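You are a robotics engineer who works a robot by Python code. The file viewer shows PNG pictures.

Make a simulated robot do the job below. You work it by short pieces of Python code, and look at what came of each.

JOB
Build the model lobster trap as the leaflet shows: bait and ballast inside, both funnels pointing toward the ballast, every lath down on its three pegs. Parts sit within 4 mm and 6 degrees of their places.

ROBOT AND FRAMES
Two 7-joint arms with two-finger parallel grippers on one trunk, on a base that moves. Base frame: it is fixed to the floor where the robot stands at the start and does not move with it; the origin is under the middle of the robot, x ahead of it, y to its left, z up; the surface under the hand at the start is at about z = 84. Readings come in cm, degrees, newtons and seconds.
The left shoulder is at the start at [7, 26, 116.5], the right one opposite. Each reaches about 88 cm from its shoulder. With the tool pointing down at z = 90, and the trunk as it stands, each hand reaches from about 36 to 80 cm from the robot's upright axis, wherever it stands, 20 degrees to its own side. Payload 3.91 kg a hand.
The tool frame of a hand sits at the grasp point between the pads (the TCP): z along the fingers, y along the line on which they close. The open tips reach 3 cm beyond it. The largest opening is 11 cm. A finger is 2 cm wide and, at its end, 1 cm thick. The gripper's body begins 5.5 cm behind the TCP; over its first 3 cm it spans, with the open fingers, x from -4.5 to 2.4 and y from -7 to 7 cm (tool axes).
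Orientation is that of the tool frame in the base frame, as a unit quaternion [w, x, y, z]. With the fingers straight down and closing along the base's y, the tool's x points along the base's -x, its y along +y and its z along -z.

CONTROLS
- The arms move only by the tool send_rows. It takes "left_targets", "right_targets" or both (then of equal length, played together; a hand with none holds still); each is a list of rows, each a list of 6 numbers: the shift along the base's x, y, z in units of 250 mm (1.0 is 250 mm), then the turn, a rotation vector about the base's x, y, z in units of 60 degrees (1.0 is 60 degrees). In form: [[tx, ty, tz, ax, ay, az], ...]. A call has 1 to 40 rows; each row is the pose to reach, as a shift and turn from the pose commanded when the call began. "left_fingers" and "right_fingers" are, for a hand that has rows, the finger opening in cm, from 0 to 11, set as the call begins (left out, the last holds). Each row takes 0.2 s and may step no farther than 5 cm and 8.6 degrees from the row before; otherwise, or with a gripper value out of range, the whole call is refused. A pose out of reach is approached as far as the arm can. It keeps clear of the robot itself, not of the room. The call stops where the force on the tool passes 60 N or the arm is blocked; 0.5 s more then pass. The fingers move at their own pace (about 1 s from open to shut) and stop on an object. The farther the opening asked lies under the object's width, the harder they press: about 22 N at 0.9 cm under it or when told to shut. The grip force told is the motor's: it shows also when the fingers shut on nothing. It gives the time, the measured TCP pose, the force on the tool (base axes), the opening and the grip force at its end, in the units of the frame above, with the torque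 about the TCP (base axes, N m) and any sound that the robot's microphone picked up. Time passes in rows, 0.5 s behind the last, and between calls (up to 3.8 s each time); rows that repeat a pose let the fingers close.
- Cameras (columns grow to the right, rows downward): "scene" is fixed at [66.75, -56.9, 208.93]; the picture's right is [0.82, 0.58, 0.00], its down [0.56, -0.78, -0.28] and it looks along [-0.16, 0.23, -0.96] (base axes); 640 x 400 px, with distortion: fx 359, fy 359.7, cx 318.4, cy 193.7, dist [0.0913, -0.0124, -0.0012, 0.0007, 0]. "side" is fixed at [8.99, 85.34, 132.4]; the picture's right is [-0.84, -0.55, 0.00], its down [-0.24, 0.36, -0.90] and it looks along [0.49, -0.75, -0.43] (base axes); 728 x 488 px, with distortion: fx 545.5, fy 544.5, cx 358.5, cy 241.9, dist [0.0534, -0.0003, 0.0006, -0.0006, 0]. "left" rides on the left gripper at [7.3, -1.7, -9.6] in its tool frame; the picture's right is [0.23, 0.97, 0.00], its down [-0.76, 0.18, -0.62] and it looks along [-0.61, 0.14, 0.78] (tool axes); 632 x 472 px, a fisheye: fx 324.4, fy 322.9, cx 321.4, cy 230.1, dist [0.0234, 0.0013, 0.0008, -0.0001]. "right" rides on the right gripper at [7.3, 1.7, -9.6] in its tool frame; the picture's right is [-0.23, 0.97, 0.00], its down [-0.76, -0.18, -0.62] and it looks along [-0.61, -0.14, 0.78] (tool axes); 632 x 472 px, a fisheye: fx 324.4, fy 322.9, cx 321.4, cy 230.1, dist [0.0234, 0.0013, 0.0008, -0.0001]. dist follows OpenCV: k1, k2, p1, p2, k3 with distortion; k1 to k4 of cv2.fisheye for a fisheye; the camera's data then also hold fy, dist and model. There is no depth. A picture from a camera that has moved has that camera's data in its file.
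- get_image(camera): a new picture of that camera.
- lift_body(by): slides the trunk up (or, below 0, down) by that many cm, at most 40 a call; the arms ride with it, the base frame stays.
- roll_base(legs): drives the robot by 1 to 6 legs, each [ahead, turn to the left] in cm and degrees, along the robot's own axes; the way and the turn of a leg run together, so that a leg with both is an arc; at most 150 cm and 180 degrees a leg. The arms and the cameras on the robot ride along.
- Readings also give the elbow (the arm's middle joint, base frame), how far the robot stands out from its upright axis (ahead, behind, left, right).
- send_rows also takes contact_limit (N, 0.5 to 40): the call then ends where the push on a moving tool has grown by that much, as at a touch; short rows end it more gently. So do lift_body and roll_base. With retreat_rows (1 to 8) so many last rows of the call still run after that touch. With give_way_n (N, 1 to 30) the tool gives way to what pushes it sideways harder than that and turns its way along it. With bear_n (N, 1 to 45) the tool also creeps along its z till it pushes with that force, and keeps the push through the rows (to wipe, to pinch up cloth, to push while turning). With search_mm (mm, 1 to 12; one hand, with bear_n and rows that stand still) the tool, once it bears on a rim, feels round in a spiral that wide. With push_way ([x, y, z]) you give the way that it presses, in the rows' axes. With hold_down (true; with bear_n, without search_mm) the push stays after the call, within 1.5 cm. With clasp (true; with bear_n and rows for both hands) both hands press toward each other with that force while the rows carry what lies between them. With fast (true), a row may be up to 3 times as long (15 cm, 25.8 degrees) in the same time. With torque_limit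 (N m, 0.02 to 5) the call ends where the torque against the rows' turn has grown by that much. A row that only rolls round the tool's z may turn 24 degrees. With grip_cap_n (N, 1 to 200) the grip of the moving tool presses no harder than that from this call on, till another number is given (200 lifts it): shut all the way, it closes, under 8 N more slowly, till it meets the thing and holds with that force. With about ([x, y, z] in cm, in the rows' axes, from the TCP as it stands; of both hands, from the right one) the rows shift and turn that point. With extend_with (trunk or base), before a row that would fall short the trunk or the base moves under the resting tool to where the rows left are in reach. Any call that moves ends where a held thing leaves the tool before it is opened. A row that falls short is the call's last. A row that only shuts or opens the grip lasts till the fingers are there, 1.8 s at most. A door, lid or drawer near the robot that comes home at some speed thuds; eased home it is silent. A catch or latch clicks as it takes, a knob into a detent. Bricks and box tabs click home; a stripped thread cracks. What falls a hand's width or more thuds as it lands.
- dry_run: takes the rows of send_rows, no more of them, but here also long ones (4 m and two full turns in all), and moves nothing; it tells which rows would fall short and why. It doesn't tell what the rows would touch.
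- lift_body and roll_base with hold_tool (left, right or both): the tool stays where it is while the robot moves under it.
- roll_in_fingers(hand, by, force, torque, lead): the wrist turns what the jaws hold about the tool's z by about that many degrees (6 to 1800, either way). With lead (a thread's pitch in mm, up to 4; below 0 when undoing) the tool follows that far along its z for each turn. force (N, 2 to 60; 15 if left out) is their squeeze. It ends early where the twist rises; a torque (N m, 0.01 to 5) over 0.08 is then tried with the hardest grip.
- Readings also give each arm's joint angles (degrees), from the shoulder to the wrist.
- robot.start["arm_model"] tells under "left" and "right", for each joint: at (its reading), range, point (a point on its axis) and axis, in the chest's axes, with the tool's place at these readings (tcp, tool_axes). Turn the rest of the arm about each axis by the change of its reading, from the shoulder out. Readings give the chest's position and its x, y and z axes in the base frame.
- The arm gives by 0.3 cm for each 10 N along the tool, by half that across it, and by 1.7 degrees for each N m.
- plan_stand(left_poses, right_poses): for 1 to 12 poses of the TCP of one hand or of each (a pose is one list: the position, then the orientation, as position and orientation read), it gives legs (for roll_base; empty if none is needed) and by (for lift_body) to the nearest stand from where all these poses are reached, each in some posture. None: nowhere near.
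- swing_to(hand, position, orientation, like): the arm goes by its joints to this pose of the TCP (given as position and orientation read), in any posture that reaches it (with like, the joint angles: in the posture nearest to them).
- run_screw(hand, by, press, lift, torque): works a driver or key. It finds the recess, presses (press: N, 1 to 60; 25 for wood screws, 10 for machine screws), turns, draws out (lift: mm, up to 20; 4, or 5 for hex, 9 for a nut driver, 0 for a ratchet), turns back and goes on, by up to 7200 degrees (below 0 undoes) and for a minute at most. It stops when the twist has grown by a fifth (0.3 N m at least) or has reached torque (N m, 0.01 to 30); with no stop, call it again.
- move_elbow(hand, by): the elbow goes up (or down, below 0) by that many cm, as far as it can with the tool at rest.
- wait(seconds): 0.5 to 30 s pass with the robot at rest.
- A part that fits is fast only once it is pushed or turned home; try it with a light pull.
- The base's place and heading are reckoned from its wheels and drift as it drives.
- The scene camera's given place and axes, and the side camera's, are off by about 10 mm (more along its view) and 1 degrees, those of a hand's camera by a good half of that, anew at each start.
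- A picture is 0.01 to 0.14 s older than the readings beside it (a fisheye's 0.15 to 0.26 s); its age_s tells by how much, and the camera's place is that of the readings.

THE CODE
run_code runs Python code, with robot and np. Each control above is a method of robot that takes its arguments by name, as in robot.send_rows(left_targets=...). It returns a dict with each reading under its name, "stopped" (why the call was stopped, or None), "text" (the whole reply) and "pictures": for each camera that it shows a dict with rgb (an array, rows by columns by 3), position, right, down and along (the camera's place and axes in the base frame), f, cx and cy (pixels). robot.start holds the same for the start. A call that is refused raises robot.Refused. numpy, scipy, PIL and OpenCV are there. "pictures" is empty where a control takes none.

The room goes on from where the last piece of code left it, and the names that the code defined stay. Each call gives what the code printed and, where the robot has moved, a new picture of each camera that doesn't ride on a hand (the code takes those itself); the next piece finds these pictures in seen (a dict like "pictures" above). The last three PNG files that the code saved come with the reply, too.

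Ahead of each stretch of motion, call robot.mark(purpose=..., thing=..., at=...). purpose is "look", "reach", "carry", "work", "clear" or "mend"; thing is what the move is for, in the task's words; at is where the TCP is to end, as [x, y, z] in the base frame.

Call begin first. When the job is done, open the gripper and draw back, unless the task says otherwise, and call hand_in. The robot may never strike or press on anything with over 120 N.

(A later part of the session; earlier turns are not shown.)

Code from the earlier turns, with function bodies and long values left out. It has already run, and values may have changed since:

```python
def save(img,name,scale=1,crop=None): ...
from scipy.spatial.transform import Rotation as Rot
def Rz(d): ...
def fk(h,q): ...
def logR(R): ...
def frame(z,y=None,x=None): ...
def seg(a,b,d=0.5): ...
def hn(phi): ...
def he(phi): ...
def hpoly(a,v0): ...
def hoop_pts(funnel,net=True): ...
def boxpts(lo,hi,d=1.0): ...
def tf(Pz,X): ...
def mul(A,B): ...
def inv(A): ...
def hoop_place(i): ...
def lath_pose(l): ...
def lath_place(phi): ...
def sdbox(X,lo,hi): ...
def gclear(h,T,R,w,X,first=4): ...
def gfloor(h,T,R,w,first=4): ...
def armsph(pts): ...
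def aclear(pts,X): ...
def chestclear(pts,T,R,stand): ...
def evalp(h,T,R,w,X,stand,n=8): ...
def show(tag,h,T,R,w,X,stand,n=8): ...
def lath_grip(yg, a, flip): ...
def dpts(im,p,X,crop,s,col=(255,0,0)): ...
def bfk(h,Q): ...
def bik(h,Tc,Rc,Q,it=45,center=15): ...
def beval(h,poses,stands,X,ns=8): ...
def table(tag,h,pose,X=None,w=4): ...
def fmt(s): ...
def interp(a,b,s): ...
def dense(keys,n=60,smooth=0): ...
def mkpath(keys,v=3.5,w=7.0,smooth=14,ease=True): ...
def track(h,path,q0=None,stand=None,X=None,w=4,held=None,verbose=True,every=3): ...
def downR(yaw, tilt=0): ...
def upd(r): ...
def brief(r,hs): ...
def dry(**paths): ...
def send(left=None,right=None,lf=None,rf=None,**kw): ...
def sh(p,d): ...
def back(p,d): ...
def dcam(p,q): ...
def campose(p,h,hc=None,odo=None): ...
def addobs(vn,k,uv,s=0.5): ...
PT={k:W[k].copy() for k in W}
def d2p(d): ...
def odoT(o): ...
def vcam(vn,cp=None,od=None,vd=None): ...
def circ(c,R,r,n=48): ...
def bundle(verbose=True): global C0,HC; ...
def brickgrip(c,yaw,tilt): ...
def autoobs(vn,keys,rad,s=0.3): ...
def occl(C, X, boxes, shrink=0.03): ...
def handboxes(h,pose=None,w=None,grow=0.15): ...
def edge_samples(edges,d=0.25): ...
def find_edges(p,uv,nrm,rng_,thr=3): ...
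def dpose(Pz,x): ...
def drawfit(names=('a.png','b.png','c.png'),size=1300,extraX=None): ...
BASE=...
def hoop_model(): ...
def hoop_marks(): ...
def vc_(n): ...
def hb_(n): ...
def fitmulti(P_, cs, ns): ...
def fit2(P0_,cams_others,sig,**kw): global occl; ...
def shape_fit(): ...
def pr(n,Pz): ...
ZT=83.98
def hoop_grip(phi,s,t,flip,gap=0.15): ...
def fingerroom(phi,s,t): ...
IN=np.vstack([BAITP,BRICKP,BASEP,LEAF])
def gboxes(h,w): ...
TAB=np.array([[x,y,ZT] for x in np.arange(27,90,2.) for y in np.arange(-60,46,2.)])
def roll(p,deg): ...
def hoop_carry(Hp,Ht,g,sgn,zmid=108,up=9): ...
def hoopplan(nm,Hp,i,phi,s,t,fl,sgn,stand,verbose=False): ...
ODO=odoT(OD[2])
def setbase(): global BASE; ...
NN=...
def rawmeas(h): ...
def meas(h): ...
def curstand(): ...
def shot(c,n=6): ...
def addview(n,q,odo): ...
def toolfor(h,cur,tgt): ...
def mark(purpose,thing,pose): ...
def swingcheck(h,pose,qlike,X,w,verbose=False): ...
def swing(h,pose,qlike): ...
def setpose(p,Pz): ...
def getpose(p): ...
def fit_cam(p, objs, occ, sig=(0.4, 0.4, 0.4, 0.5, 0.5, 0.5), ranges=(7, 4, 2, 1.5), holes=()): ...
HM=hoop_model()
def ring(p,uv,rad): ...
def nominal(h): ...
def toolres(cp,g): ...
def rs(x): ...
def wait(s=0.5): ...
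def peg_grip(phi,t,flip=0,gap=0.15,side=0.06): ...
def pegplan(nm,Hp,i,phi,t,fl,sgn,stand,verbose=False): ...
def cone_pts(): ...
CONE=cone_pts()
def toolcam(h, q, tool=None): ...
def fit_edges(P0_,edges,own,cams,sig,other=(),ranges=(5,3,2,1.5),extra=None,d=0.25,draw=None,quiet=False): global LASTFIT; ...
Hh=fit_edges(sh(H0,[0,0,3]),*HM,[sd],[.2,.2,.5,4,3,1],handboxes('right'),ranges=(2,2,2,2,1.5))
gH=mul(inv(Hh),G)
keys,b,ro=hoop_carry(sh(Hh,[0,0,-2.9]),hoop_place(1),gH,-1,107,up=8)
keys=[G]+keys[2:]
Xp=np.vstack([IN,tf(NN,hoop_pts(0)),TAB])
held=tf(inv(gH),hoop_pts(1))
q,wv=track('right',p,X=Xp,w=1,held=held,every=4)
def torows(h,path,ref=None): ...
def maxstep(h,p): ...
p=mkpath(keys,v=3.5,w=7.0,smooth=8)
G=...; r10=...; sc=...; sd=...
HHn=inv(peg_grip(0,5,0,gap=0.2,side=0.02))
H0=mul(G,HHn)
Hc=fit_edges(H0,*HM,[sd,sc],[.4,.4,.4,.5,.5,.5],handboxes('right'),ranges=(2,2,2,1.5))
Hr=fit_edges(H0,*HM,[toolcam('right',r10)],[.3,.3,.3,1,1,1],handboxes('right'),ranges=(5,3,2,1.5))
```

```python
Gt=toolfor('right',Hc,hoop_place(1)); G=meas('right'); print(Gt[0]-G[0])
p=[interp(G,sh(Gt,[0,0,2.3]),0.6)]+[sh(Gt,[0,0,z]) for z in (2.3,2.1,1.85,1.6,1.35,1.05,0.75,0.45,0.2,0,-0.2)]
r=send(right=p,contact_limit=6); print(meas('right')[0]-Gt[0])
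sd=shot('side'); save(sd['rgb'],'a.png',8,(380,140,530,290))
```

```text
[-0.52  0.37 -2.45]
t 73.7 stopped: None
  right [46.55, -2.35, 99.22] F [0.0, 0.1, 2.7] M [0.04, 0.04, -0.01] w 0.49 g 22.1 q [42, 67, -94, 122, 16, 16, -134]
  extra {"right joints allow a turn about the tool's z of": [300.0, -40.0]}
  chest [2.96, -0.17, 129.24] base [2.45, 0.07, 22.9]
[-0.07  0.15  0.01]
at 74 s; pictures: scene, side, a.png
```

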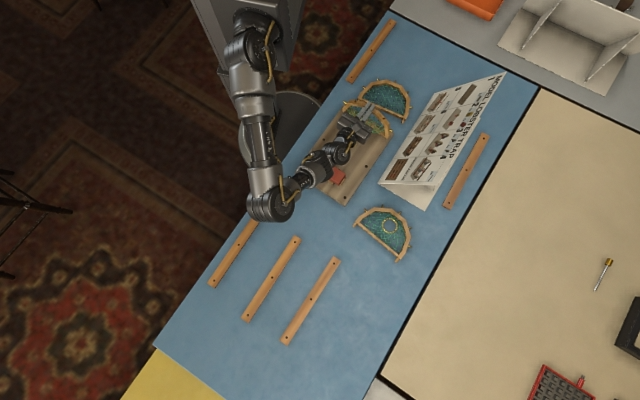

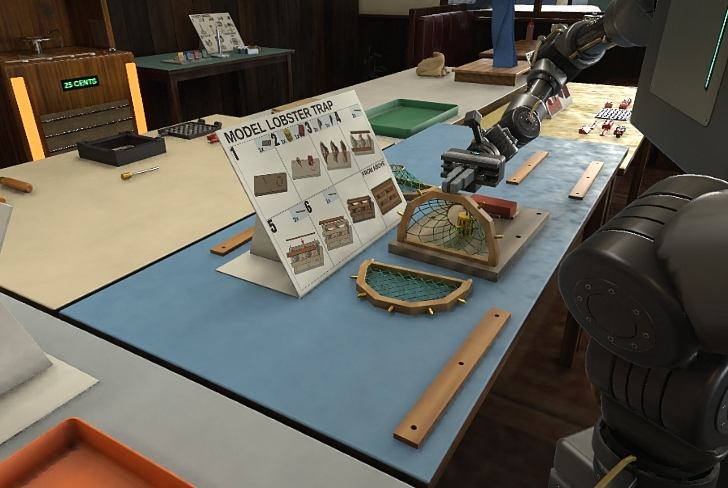

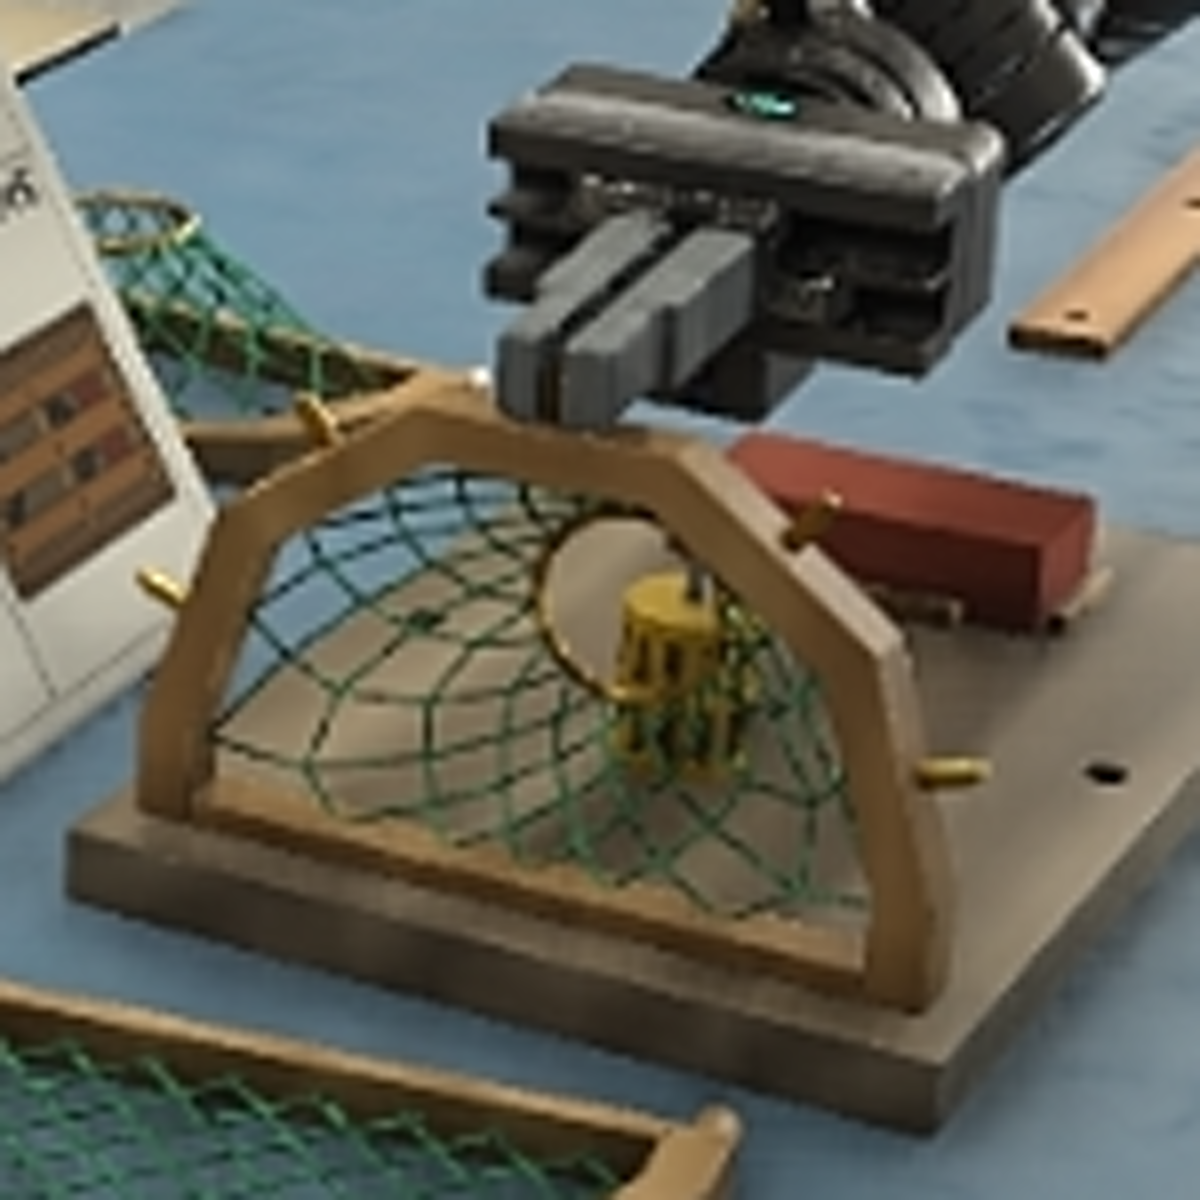

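```python
G=meas('right'); mark('work','first funnel hoop',G)
r=send(right=[sh(G,[0,0,-z]) for z in (0.1,0.2,0.3,0.3,0.3)]); print('pressed',meas('right')[0]-G[0])
G2=meas('right')
r=send(right=[sh(G2,[0,0,z]) for z in (0.25,0.45,0.6,0.7,0.7,0.7)]); print('pulled',meas('right')[0]-G[0])
sd=shot('side'); save(sd['rgb'],'a.png',8,(380,140,530,290))
Hc=fit_edges(hoop_place(1),*HM,[sd],[.1,.4,.05,.5,.5,.5],handboxes('right'),ranges=(2,2,1.5)); pr('H',Hc)
```

```text
t 74.8 stopped: None
  right [46.55, -2.33, 99.2] F [0.0, -0.1, 10.3] M [0.14, 0.04, 0.01] w 0.49 g 22.4 q [41, 67, -94, 121, 17, 17, -134]
  extra {'left_mean force': [-0.04, 0.01, 0.14], 'right_mean force': [0.3, -1.06, 9.15], "right joints allow a turn about the tool's z of": [300.0, -40.0]}
  chest [2.74, -0.11, 129.16] base [2.45, 0.07, 22.9]
pressed [-0.    0.02 -0.02]
t 76.1 stopped: None
  right [46.68, -2.44, 99.4] F [-0.3, 0.2, -0.9] M [-0.02, 0.01, 0.03] w 0.49 g 21.8 q [42, 68, -94, 122, 16, 16, -133]
  extra {'left_mean force': [0.25, -0.35, 0.17], 'right_mean force': [0.2, 0.19, -0.89], "right joints allow a turn about the tool's z of": [300.0, -40.0]}
  chest [2.86, -0.01, 129.32] base [2.45, 0.07, 22.9]
pulled [ 0.13 -0.09  0.18]
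fit d [ 0.05  0.19 -0.01  0.17  0.16 -0.21] n [546] med px [0.26]
H [46.68  0.36 86.05] [90.17  0.21  1.31]
at 76 s; pictures: scene, side, a.png
```

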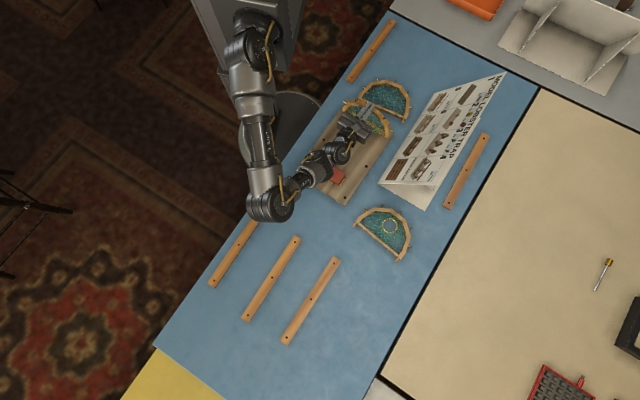

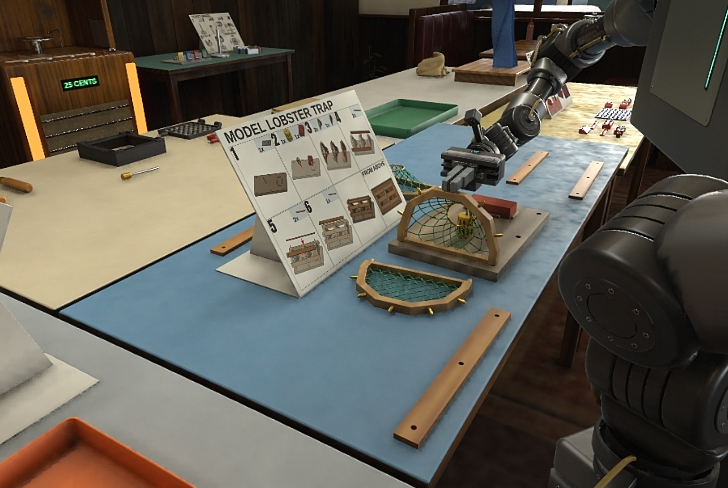

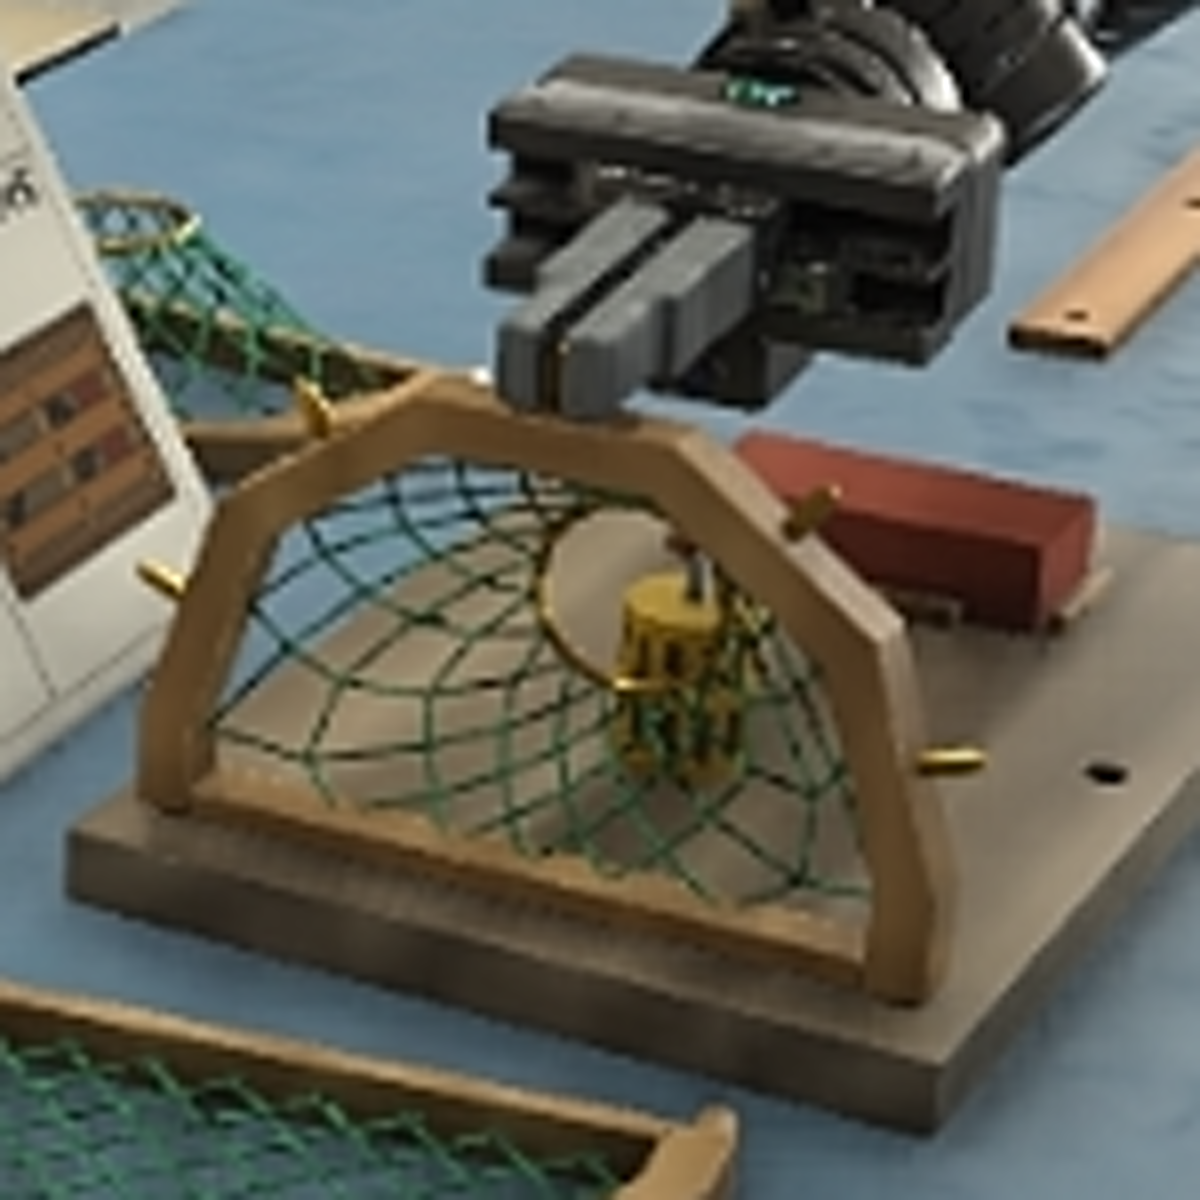

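```python
G=meas('right')
r=send(right=[sh(G,[0,0,-z]) for z in (0.25,0.5,0.75,1.0,1.15,1.15,1.15)]); print('pressed',meas('right')[0]-G[0]); print([l for l in r['text'].split('\n') if 'sound' in l or 'click' in l])
G2=meas('right')
r=send(right=[sh(G2,[0,0,z]) for z in (0.4,0.75,1.0,1.15,1.15,1.15)]); print('pulled',meas('right')[0]-G[0]); print([l for l in r['text'].split('\n') if 'sound' in l or 'click' in l])
sd=shot('side')
Hc=fit_edges(hoop_place(1),*HM,[sd],[.1,.4,.05,.5,.5,.5],handboxes('right'),ranges=(2,2,1.5)); pr('H',Hc)
```

```text
t 77.6 stopped: None
  right [46.56, -2.46, 99.11] F [0.6, -0.5, 20.5] M [0.45, 0.09, -0.01] w 0.49 g 22.0 q [40, 67, -94, 121, 18, 18, -134]
  extra {'left_mean force': [-0.09, -0.08, -0.59], 'right_mean force': [0.86, -0.6, 19.59], "right joints allow a turn about the tool's z of": [300.0, -40.0]}
  chest [2.8, -0.21, 129.17] base [2.45, 0.07, 22.9]
pressed [-0.12 -0.02 -0.29]
[]
t 78.9 stopped: None
  right [46.62, -2.39, 99.45] F [0.0, 0.4, -1.3] M [0.03, 0.02, 0.02] w 0.49 g 21.8 q [43, 68, -96, 122, 17, 16, -133]
  extra {'left_mean force': [0.01, 0.43, -0.24], 'right_mean force': [-0.06, -0.02, -0.69], "right joints allow a turn about the tool's z of": [300.0, -40.0]}
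  chest [2.92, -0.25, 128.98] base [2.45, 0.07, 22.9]
pulled [-0.06  0.05  0.05]
[]
fit d [ 0.05  0.29 -0.01 -0.02  0.1  -0.16] n [547] med px [0.2]
H [46.67  0.35 86.15] [89.98  0.16  1.25]
at 79 s; pictures: scene, side
```

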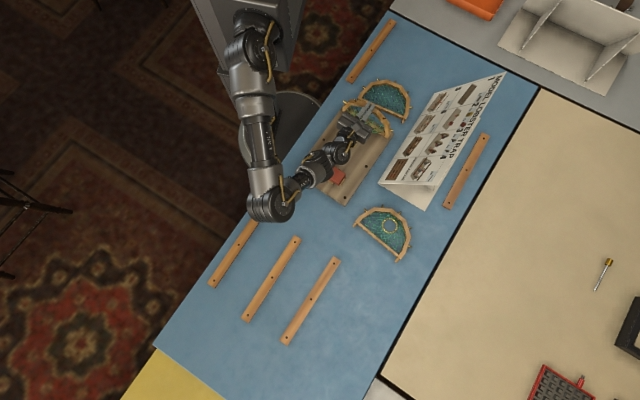

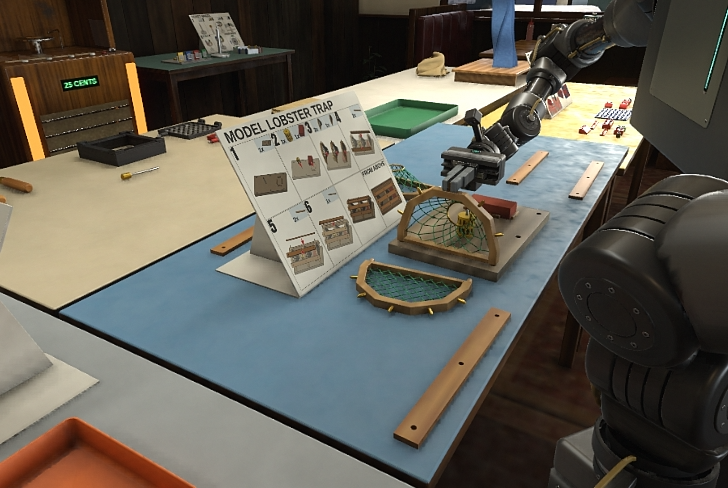

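```python
G=meas('right'); mark('carry','first funnel hoop',sh(G,[0,0,-0.35]))
r=send(right=[sh(G,[0,0,-z]) for z in (0.2,0.36)])
F2=(np.array([73.89,-33.25,ZT+.75]),Rz(-5.3))
X1p=np.vstack([IN,tf(hoop_place(1),hoop_pts(1)),tf(hoop_place(1),CONE)])
def f2plan(phi,t,verbose=False):
    g=peg_grip(phi,t,0,gap=0.2); a=mul(F2,g); b=mul(hoop_place(0),g); n=F2[1]@hn(phi)
    G=meas('right')
    k1=[G,back(G,3),(G[0]+[3,-16,3],interp(G,a,0.15)[1]),(a[0]+[-5,-9,13],interp(G,a,0.85)[1]),sh(a,[0,-4,8]),sh(a,0.45*n+[0,0,2.4])]
    p1=mkpath(k1,v=3.5,w=7.5,smooth=8)
    q,wv=track('right',p1+[a],X=np.vstack([X1p,tf(F2,hoop_pts(1)),tf(F2,CONE)]),w=2,verbose=verbose)
    k2=[a,sh(a,[0,-1,2]),sh(a,[-3,-5,8]),(np.array([60,-27,103.]),interp(a,b,0.5)[1]),sh(b,[3,-2,7]),sh(b,[0,0,2.8])]
    p2=mkpath(k2,v=3.5,w=7,smooth=8)
    q2,wv2=track('right',p2+[b],q,X=np.vstack([X1p,TAB]),w=0.5,held=tf(inv(g),hoop_pts(1)),verbose=verbose)
    print(phi,t,np.round(q).astype(int),wv,'->',np.round(q2).astype(int),wv2); return p1,p2,a,b,g
for phi,t in [(0,-12),(0,-18),(36,-8),(36,-14),(-36,0),(-36,-8),(72,-15)]: f2plan(phi,t)
```

```text
t 79.5 stopped: None
  right [46.58, -2.36, 99.24] F [-0.2, 0.2, -1.0] M [0.02, 0.0, 0.03] w 0.49 g 22.4 q [43, 67, -96, 122, 17, 16, -133]
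  extra {"right joints allow a turn about the tool's z of": [300.0, -40.0]}
  chest [2.91, -0.26, 128.98] base [2.45, 0.07, 22.9]
0 -12 [  79   49 -105   61  -57   13 -135] [ 0.   8.9  3.6  0.2 20.3 99. ] -> [  23   74  -91  105   45   53 -122] [ 0.  20.3  4.7  0.7 23.8  0. ]
0 -18 [  77   51 -103   62  -54   17 -137] [ 0.  11.8  5.7  0.5 20.3 99. ] -> [  17   70  -86  101   53   58 -116] [ 0.  24.   2.7  1.6 24.2  0. ]
36 -8 [  77   39 -104   36  -61   14 -113] [ 0.   8.9  3.8  2.5 20.3 99. ] -> [ 26  72 -87  98  41  49 -81] [ 0.  16.4  4.8  2.3 28.6  0. ]
36 -14 [  74   46  -95   46  -58    8 -112] [ 0.  12.6  5.7  1.9 20.3 99. ] -> [ 20  70 -83  97  49  49 -78] [ 0.  20.1  3.2  1.  28.4  0. ]
-36 0 [  84   51 -114   81  -61    1 -156] [ 0.   3.5  3.4  0.5 20.3 99. ] -> [  60   75 -145  116   49   42 -170] [ 2.   2.   4.5  1.6 18.3  0. ]
-36 -8 [  84   52 -115   77  -58   11 -161] [ 0.   3.7  4.6  0.9 20.3 99. ] -> [  43   75 -122  111   44   51 -169] [ 0.   2.   4.8  1.9 20.1  0. ]
72 -15 [ 70  43 -82  32 -60  -2 -92] [ 0.  13.7  7.6  2.  20.3 99. ] -> [ 19  65 -80  89  44  44 -44] [ 0.  16.8  0.8 -1.  32.3  0. ]
at 80 s; pictures: scene, side
```

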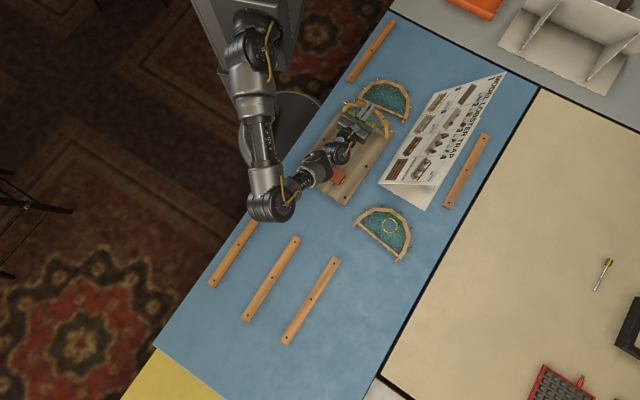

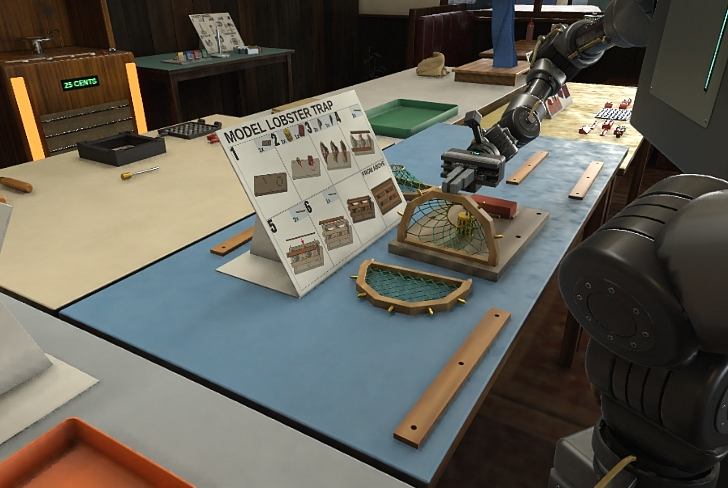

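```python
gF2=peg_grip(36,-8,0,gap=0.2); A2=mul(F2,gF2); n2=F2[1]@hn(36); G=meas('right')
k1=[G,sh(G,[0,-0.6,0.6]),sh(G,[0,-4,1.5]),(G[0]+[5,-18,3],interp(G,A2,0.2)[1]),(A2[0]+[-5,-9,12],interp(G,A2,0.85)[1]),sh(A2,[0,-3,7]),sh(A2,0.45*n2+[0,0,2.4])]
p1=mkpath(k1,v=3.5,w=7.5,smooth=7)
q,wv=track('right',p1+[A2],X=np.vstack([X1p,tf(F2,hoop_pts(1)),tf(F2,CONE)]),w=2,every=2); print(wv)
b=mul(hoop_place(0),gF2)
k2=[A2,sh(A2,[0,-0.3,2]),sh(A2,[-3,-5,8]),(np.array([63,-27,103.]),interp(A2,b,0.5)[1]),sh(b,[2,-1,7]),sh(b,[0,0,2.8])]
if dry(right=p1+[A2]+mkpath(k2,v=8,w=15,smooth=8,ease=False)+[b]):
    mark('clear','first funnel hoop',k1[2]); r=send(right=[G],rf=2.0)
    mark('reach','second funnel hoop',A2); r=send(right=p1); wait()
    r11=shot('right'); sd=shot('side'); sc=shot('scene')
    H1=fit_edges(hoop_place(1),*HM,[sd,sc],[.15,.15,.03,1,.2,.5],ranges=(2,2,1.5)); pr('H1',H1)
    F2v=fit_edges(F2,*HM,[toolcam('right',r11)],[.4,.4,.15,.15,.15,.5],handboxes('right'),ranges=(9,6,4,2,1.5)); pr('F2v',F2v)
    drawfit(names=('a.png',),extraX=tf(F2v,hoop_marks()[:5])); save(r11['rgb'],'b.png',1.6)
```

```text
0 [ 46.5  -3.3 100. ] [  41   70  -93  123   16   18 -133] e0.0 m21 arm8.2 grip4.8 chest20.0 held99.0 [ 43. -49. 117.]
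   2 [ 48.  -10.  101.2] [  39   81  -89  124   13   23 -129] e0.0 m20 arm11.0 grip9.5 chest21.2 held99.0 [ 40. -53. 122.]
   4 [ 50.3 -16.5 101.9] [  38   90  -85  122    8   27 -123] e0.0 m22 arm15.8 grip10.7 chest24.6 held99.0 [ 37. -55. 127.]
   6 [ 54.7 -21.4 101.9] [  39   94  -78  117   -3   27 -117] e0.0 m27 arm20.3 grip12.5 chest29.7 held99.0 [ 35. -56. 129.]
   8 [ 60.9 -24.5 101.1] [  43   91  -68  109  -25   24 -112] e0.0 m35 arm23.5 grip14.2 chest35.6 held99.0 [ 37. -55. 128.]
  10 [ 67.1 -27.6 100.4] [  52   83  -61   96  -51   18 -113] e0.0 m33 arm22.5 grip13.6 chest39.1 held99.0 [ 41. -53. 126.]
  12 [ 73.3 -30.7  99.6] [  68   72  -68   76  -71   10 -119] e0.0 m13 arm19.7 grip11.8 chest39.1 held99.0 [ 46. -48. 125.]
  14 [ 78.3 -29.2  96.9] [  80   58  -85   57  -73    6 -118] e0.0 m11 arm13.3 grip9.2 chest38.3 held99.0 [ 52. -40. 125.]
  16 [ 81.  -24.7  92.5] [  81   44  -97   41  -69    9 -116] e0.0 m15 arm6.2 grip5.2 chest36.7 held99.0 [ 56. -31. 124.]
  18 [ 81.2 -22.7  89.7] [  79   40 -101   38  -65   12 -113] e0.0 m19 arm4.2 grip4.8 chest36.0 held99.0 [ 56. -29. 123.]
  19 [ 80.9 -23.   87.3] [  77   39 -103   36  -62   14 -113] e0.0 m22 arm3.8 grip2.5 chest35.7 held99.0 [ 56. -29. 121.]
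[ 0.   9.4  3.8  2.5 20.  99. ]
DRY every row is in reach
t 80.3 stopped: None
  right [46.57, -2.34, 99.24] F [0.7, 0.3, 2.2] M [0.09, -0.01, 0.0] w 1.99 g 0.2 q [43, 67, -96, 122, 17, 17, -133]
  extra {'left_mean force': [-0.2, 0.17, 0.35], 'right_mean force': [0.21, 0.06, 1.74], "right joints allow a turn about the tool's z of": [300.0, -40.0]}
  chest [2.89, -0.26, 128.98] base [2.45, 0.07, 22.9]
t 84.5 stopped: None
  right [81.04, -23.63, 89.5] F [0.1, 0.8, -0.5] M [-0.01, -0.03, 0.02] w 1.99 g 0.0 q [77, 39, -92, 33, -69, 7, -120]
  extra {"right joints allow a turn about the tool's z of": [360.0, -90.0]}
  chest [2.9, -0.19, 129.16] base [2.45, 0.07, 22.9]
fit d [-0.01 -0.01 -0.   -0.07  0.03  0.01] n [570, 569] med px [0.18, 0.19]
H1 [46.61  0.34 85.85] [89.93 -0.01  1.18]
fit d [-0.15 -0.04 -0.22 -0.03 -0.01  0.12] n [131] med px [0.17]
F2v [ 73.74 -33.28  84.51] [-0.03 -0.01 -5.18]
at 85 s; pictures: scene, side, a.png, b.png
```

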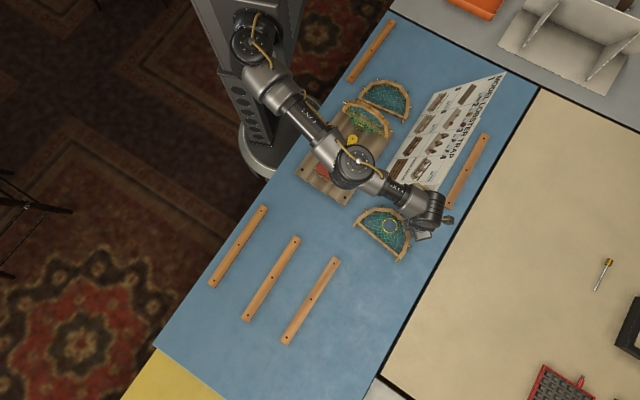

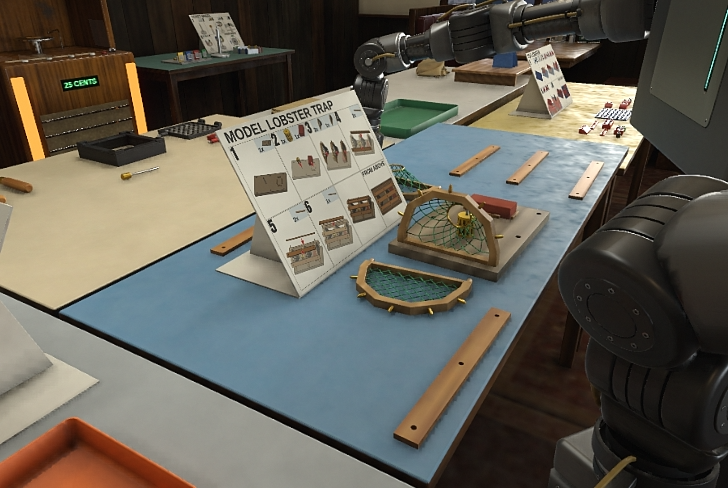

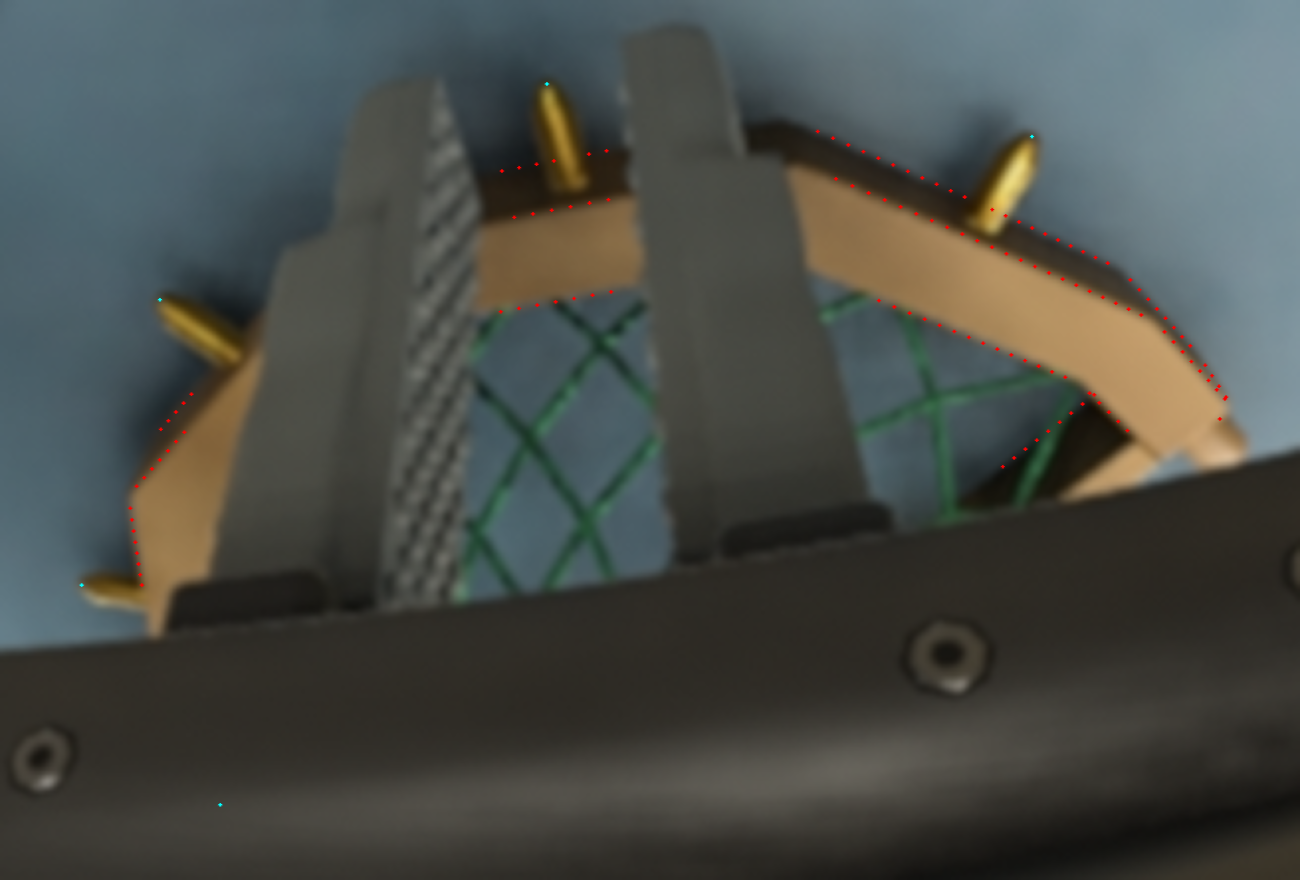

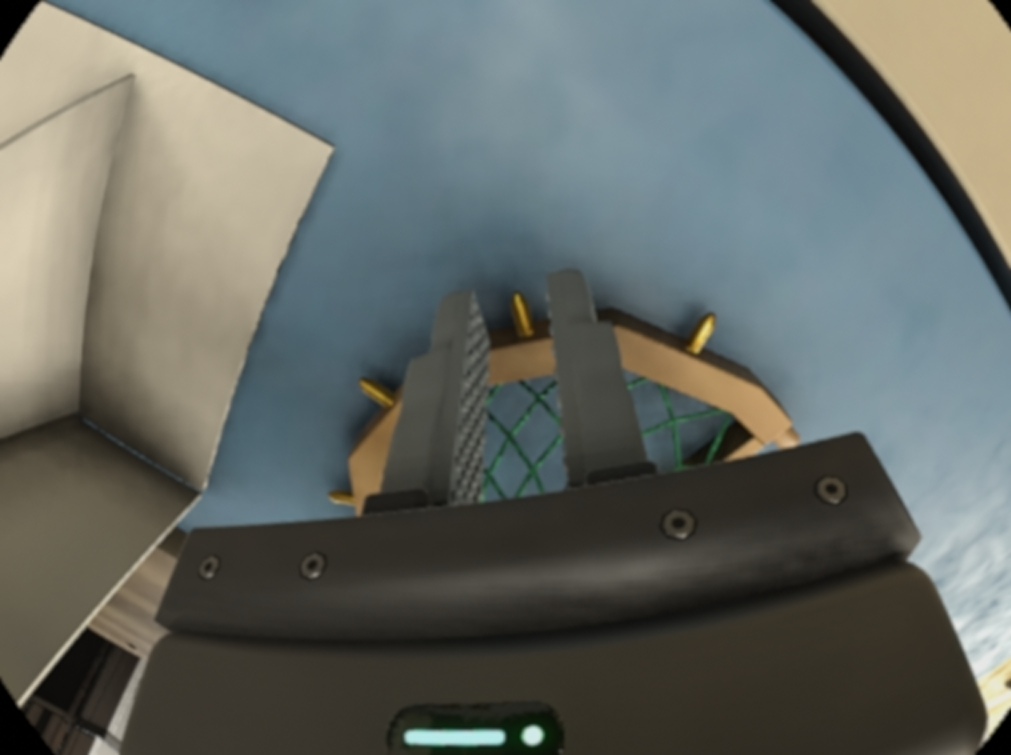

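```python
F2t=(np.r_[F2v[0][:2],84.57],Rz(-5.2)); gF2=peg_grip(36,-8,0,gap=0.2,side=0.0); A2=mul(F2t,gF2); n2=F2t[1]@hn(36)
p=[sh(A2,a*n2+[0,0,z]) for a,z in [(0.42,1.9),(0.38,1.4),(0.35,0.95),(0.3,0.5),(0.22,0.15),(0.1,0.0),(0,0)]]
r=send(right=p,contact_limit=5); print(meas('right')[0]-A2[0])
if r['stopped'] is None:
    r=send(right=[meas('right')],rf=0); G=meas('right')
    r12=shot('right'); Hr=fit_edges(mul(G,inv(gF2)),*HM,[toolcam('right',r12)],[.2,.2,.15,.3,.3,1],handboxes('right'),ranges=(5,3,2,1.5)); drawfit(names=('a.png',),extraX=tf(Hr,hoop_marks()[:5]))
    gH=mul(inv(Hr),G); pr('g',gH); pr('gn',gF2)
```

```text
t 86.7 stopped: None
  right [80.53, -24.18, 87.25] F [-0.2, -0.5, 0.3] M [0.03, 0.0, -0.02] w 1.99 g 0.1 q [74, 38, -92, 32, -66, 8, -120]
  extra {"right joints allow a turn about the tool's z of": [360.0, -90.0]}
  chest [2.87, -0.22, 129.16] base [2.45, 0.08, 22.9]
[-0.02 -0.13  0.12]
t 87.5 stopped: None
  right [80.52, -24.17, 87.17] F [-1.1, -0.3, -0.2] M [-0.09, 0.03, -0.03] w 0.49 g 21.8 q [74, 39, -92, 33, -66, 7, -120]
  extra {'left_mean force': [-0.08, -0.04, -0.02], 'right_mean force': [0.44, 0.05, 0.5], "right joints allow a turn about the tool's z of": [360.0, -90.0]}
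  chest [2.88, -0.2, 129.16] base [2.45, 0.08, 22.9]
fit d [-0.11 -0.09 -0.13  0.09 -0.04  0.03] n [129] med px [0.17]
g [ 6.13 10.87  2.67] [179.98  -7.9   53.97]
gn [ 6.01 10.77  2.56] [180.  -8.  54.]
at 88 s; pictures: scene, side, a.png
```

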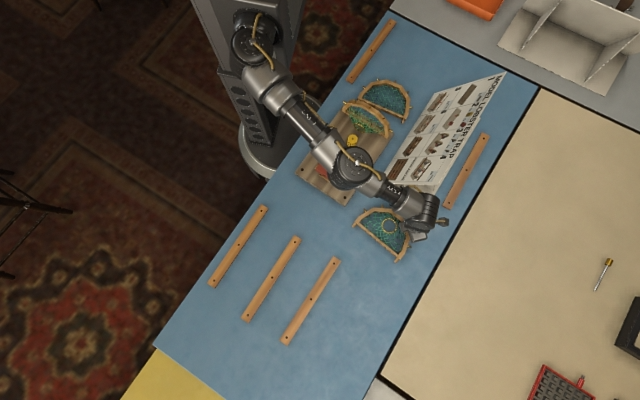

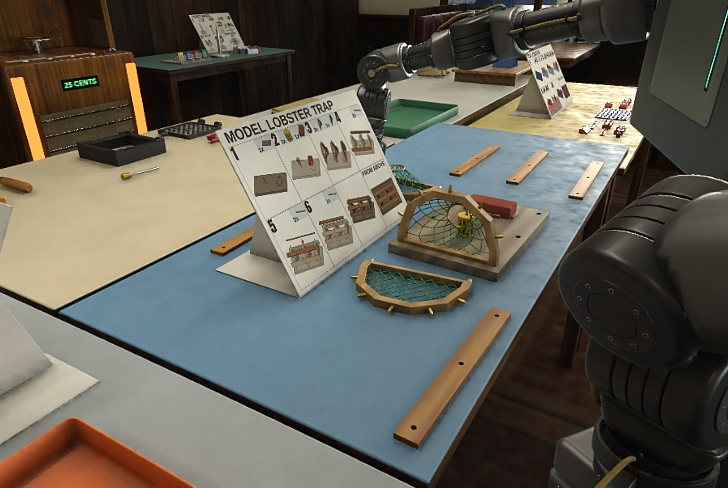

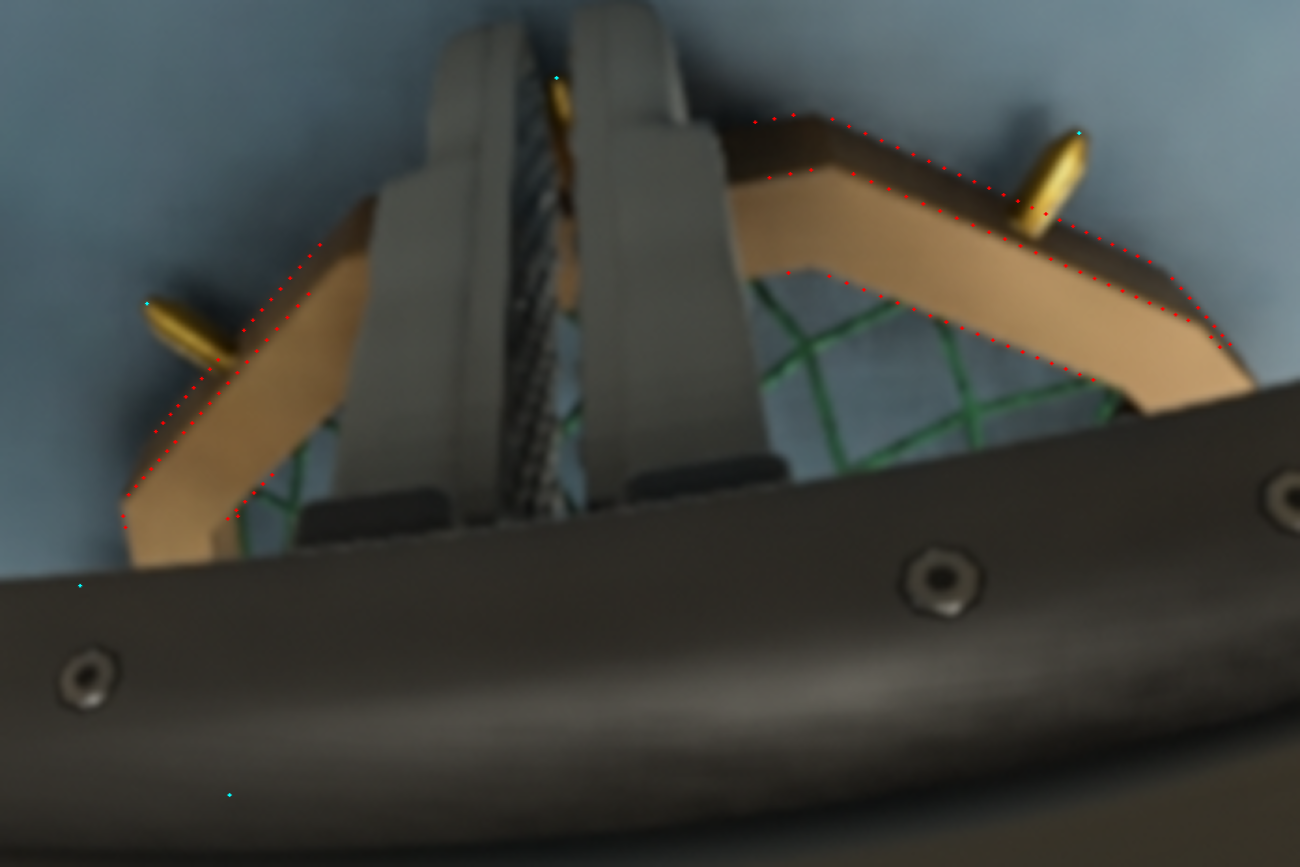

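```python
G=meas('right'); Ht=hoop_place(0); b=sh(mul(Ht,gH),[-0.13,0.2,0])
k2=[G,sh(G,[0,-0.3,2]),sh(G,[-3,-5,8]),(np.array([64,-27,104.]),interp(G,b,0.55)[1]),sh(b,[1,-0.5,7.5]),sh(b,[0,0,2.8])]
p2=mkpath(k2,v=3.2,w=6.5,smooth=8); print(len(p2),maxstep('right',p2))
q,wv=track('right',p2,X=np.vstack([X1p,TAB]),w=0.5,held=tf(inv(gH),np.vstack([hoop_pts(1),CONE])),every=2); print(wv)
if dry(right=p2+[b]) and wv[3]>1.5:
    mark('carry','second funnel hoop',b); r=send(right=p2); wait()
    r13=shot('right'); sd=shot('side'); sc=shot('scene'); G=meas('right')
    Hr=fit_edges(mul(G,inv(gH)),*HM,[toolcam('right',r13)],[.3,.3,.3,1,1,1],handboxes('right'),ranges=(6,4,2,1.5)); pr('in hand cam',Hr)
    OC=[(mul(hoop_place(1),b_[0]),np.array(b_[1])-.1,np.array(b_[2])+.1) for b_ in HM[1]]+[(BASE,(-1.8,2.7,0),(1.8,6.3,4.3))]
    Hc=fit_edges(sh(Hr,[.13,-.2,0]),*HM,[sd,sc],[.4,.4,.4,.5,.5,.5],handboxes('right')+OC,ranges=(2,2,2,1.5)); pr('H',Hc); pr('target',Ht)
    drawfit(names=('a.png','b.png'),size=1100,extraX=np.vstack([tf(Hc,hoop_marks()),[PT['nM'],PT['fM']]])); save(r13['rgb'],'c.png',2)
```

```text
20 (np.float64(3.13120433299701), np.float64(6.360258801400209))
   0 [ 80.6 -23.6  88.7] [  76   41  -94   37  -66    7 -117] e0.0 m18 arm5.0 grip5.3 chest36.0 held1.2 [ 56. -30. 121.]
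   2 [ 78.5 -26.9  93.5] [  81   52  -95   55  -70    5 -111] e0.0 m14 arm8.4 grip6.5 chest37.3 held6.0 [ 54. -36. 125.]
   4 [ 75.1 -28.   96.8] [  83   63  -94   70  -67   10 -107] e0.0 m17 arm13.6 grip8.5 chest38.2 held7.2 [ 51. -43. 127.]
   6 [ 71.6 -27.7  99.1] [  80   73  -90   81  -60   19 -104] e0.0 m24 arm18.2 grip10.3 chest38.8 held7.8 [ 46. -48. 127.]
   8 [ 68.1 -27.4 101.4] [  74   81  -86   90  -50   28 -100] e0.0 m34 arm22.3 grip13.7 chest39.3 held7.7 [ 42. -52. 127.]
  10 [ 64.6 -27.  103.6] [ 66  88 -83  96 -34  37 -95] e0.0 m48 arm25.6 grip17.3 chest39.7 held7.6 [ 38. -54. 128.]
  12 [ 61.4 -24.2 104.1] [ 57  91 -86 102 -10  42 -87] e0.0 m42 arm22.5 grip16.2 chest37.1 held4.5 [ 37. -55. 128.]
  14 [ 58.2 -20.9 104.1] [ 47  89 -89 106  13  44 -82] e0.0 m38 arm18.5 grip13.1 chest33.3 held3.2 [ 37. -55. 127.]
  16 [ 55.1 -17.6 104.2] [ 37  83 -89 108  32  45 -79] e0.0 m36 arm13.8 grip10.8 chest29.6 held5.3 [ 39. -54. 123.]
  18 [ 53.2 -16.  100.4] [ 29  77 -88 104  39  46 -81] e0.0 m40 arm8.2 grip5.8 chest28.5 held1.9 [ 39. -52. 119.]
  19 [ 53.  -15.9  99.5] [ 27  76 -86 103  39  47 -82] e0.0 m41 arm7.4 grip4.9 chest28.7 held1.2 [ 39. -52. 118.]
[ 0.  14.1  5.   4.9 28.4  1.2]
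DRY every row is in reach
t 92.0 stopped: None
  right [52.94, -16.66, 99.55] F [-0.4, -0.2, -0.8] M [0.0, -0.06, 0.01] w 0.5 g 22.1 q [32, 76, -92, 103, 42, 47, -81]
  extra {"right joints allow a turn about the tool's z of": [260.0, -90.0]}
  chest [2.84, -0.21, 129.17] base [2.45, 0.08, 22.9]
fit d [-0.15  0.15  0.    0.07  0.27  1.  ] n [50] med px [0.73]
in hand cam [ 46.63 -13.46  88.85] [90.14 -0.92  1.53]
fit d [ 0.07 -0.14  0.08  0.12 -0.45  0.37] n [371, 413] med px [0.68, 0.66]
H [ 46.83 -13.74  88.71] [90.27 -1.29  1.08]
target [ 46.91 -13.6   85.86] [90.    0.    1.15]
at 93 s; pictures: scene, side, a.png, b.png, c.png
```

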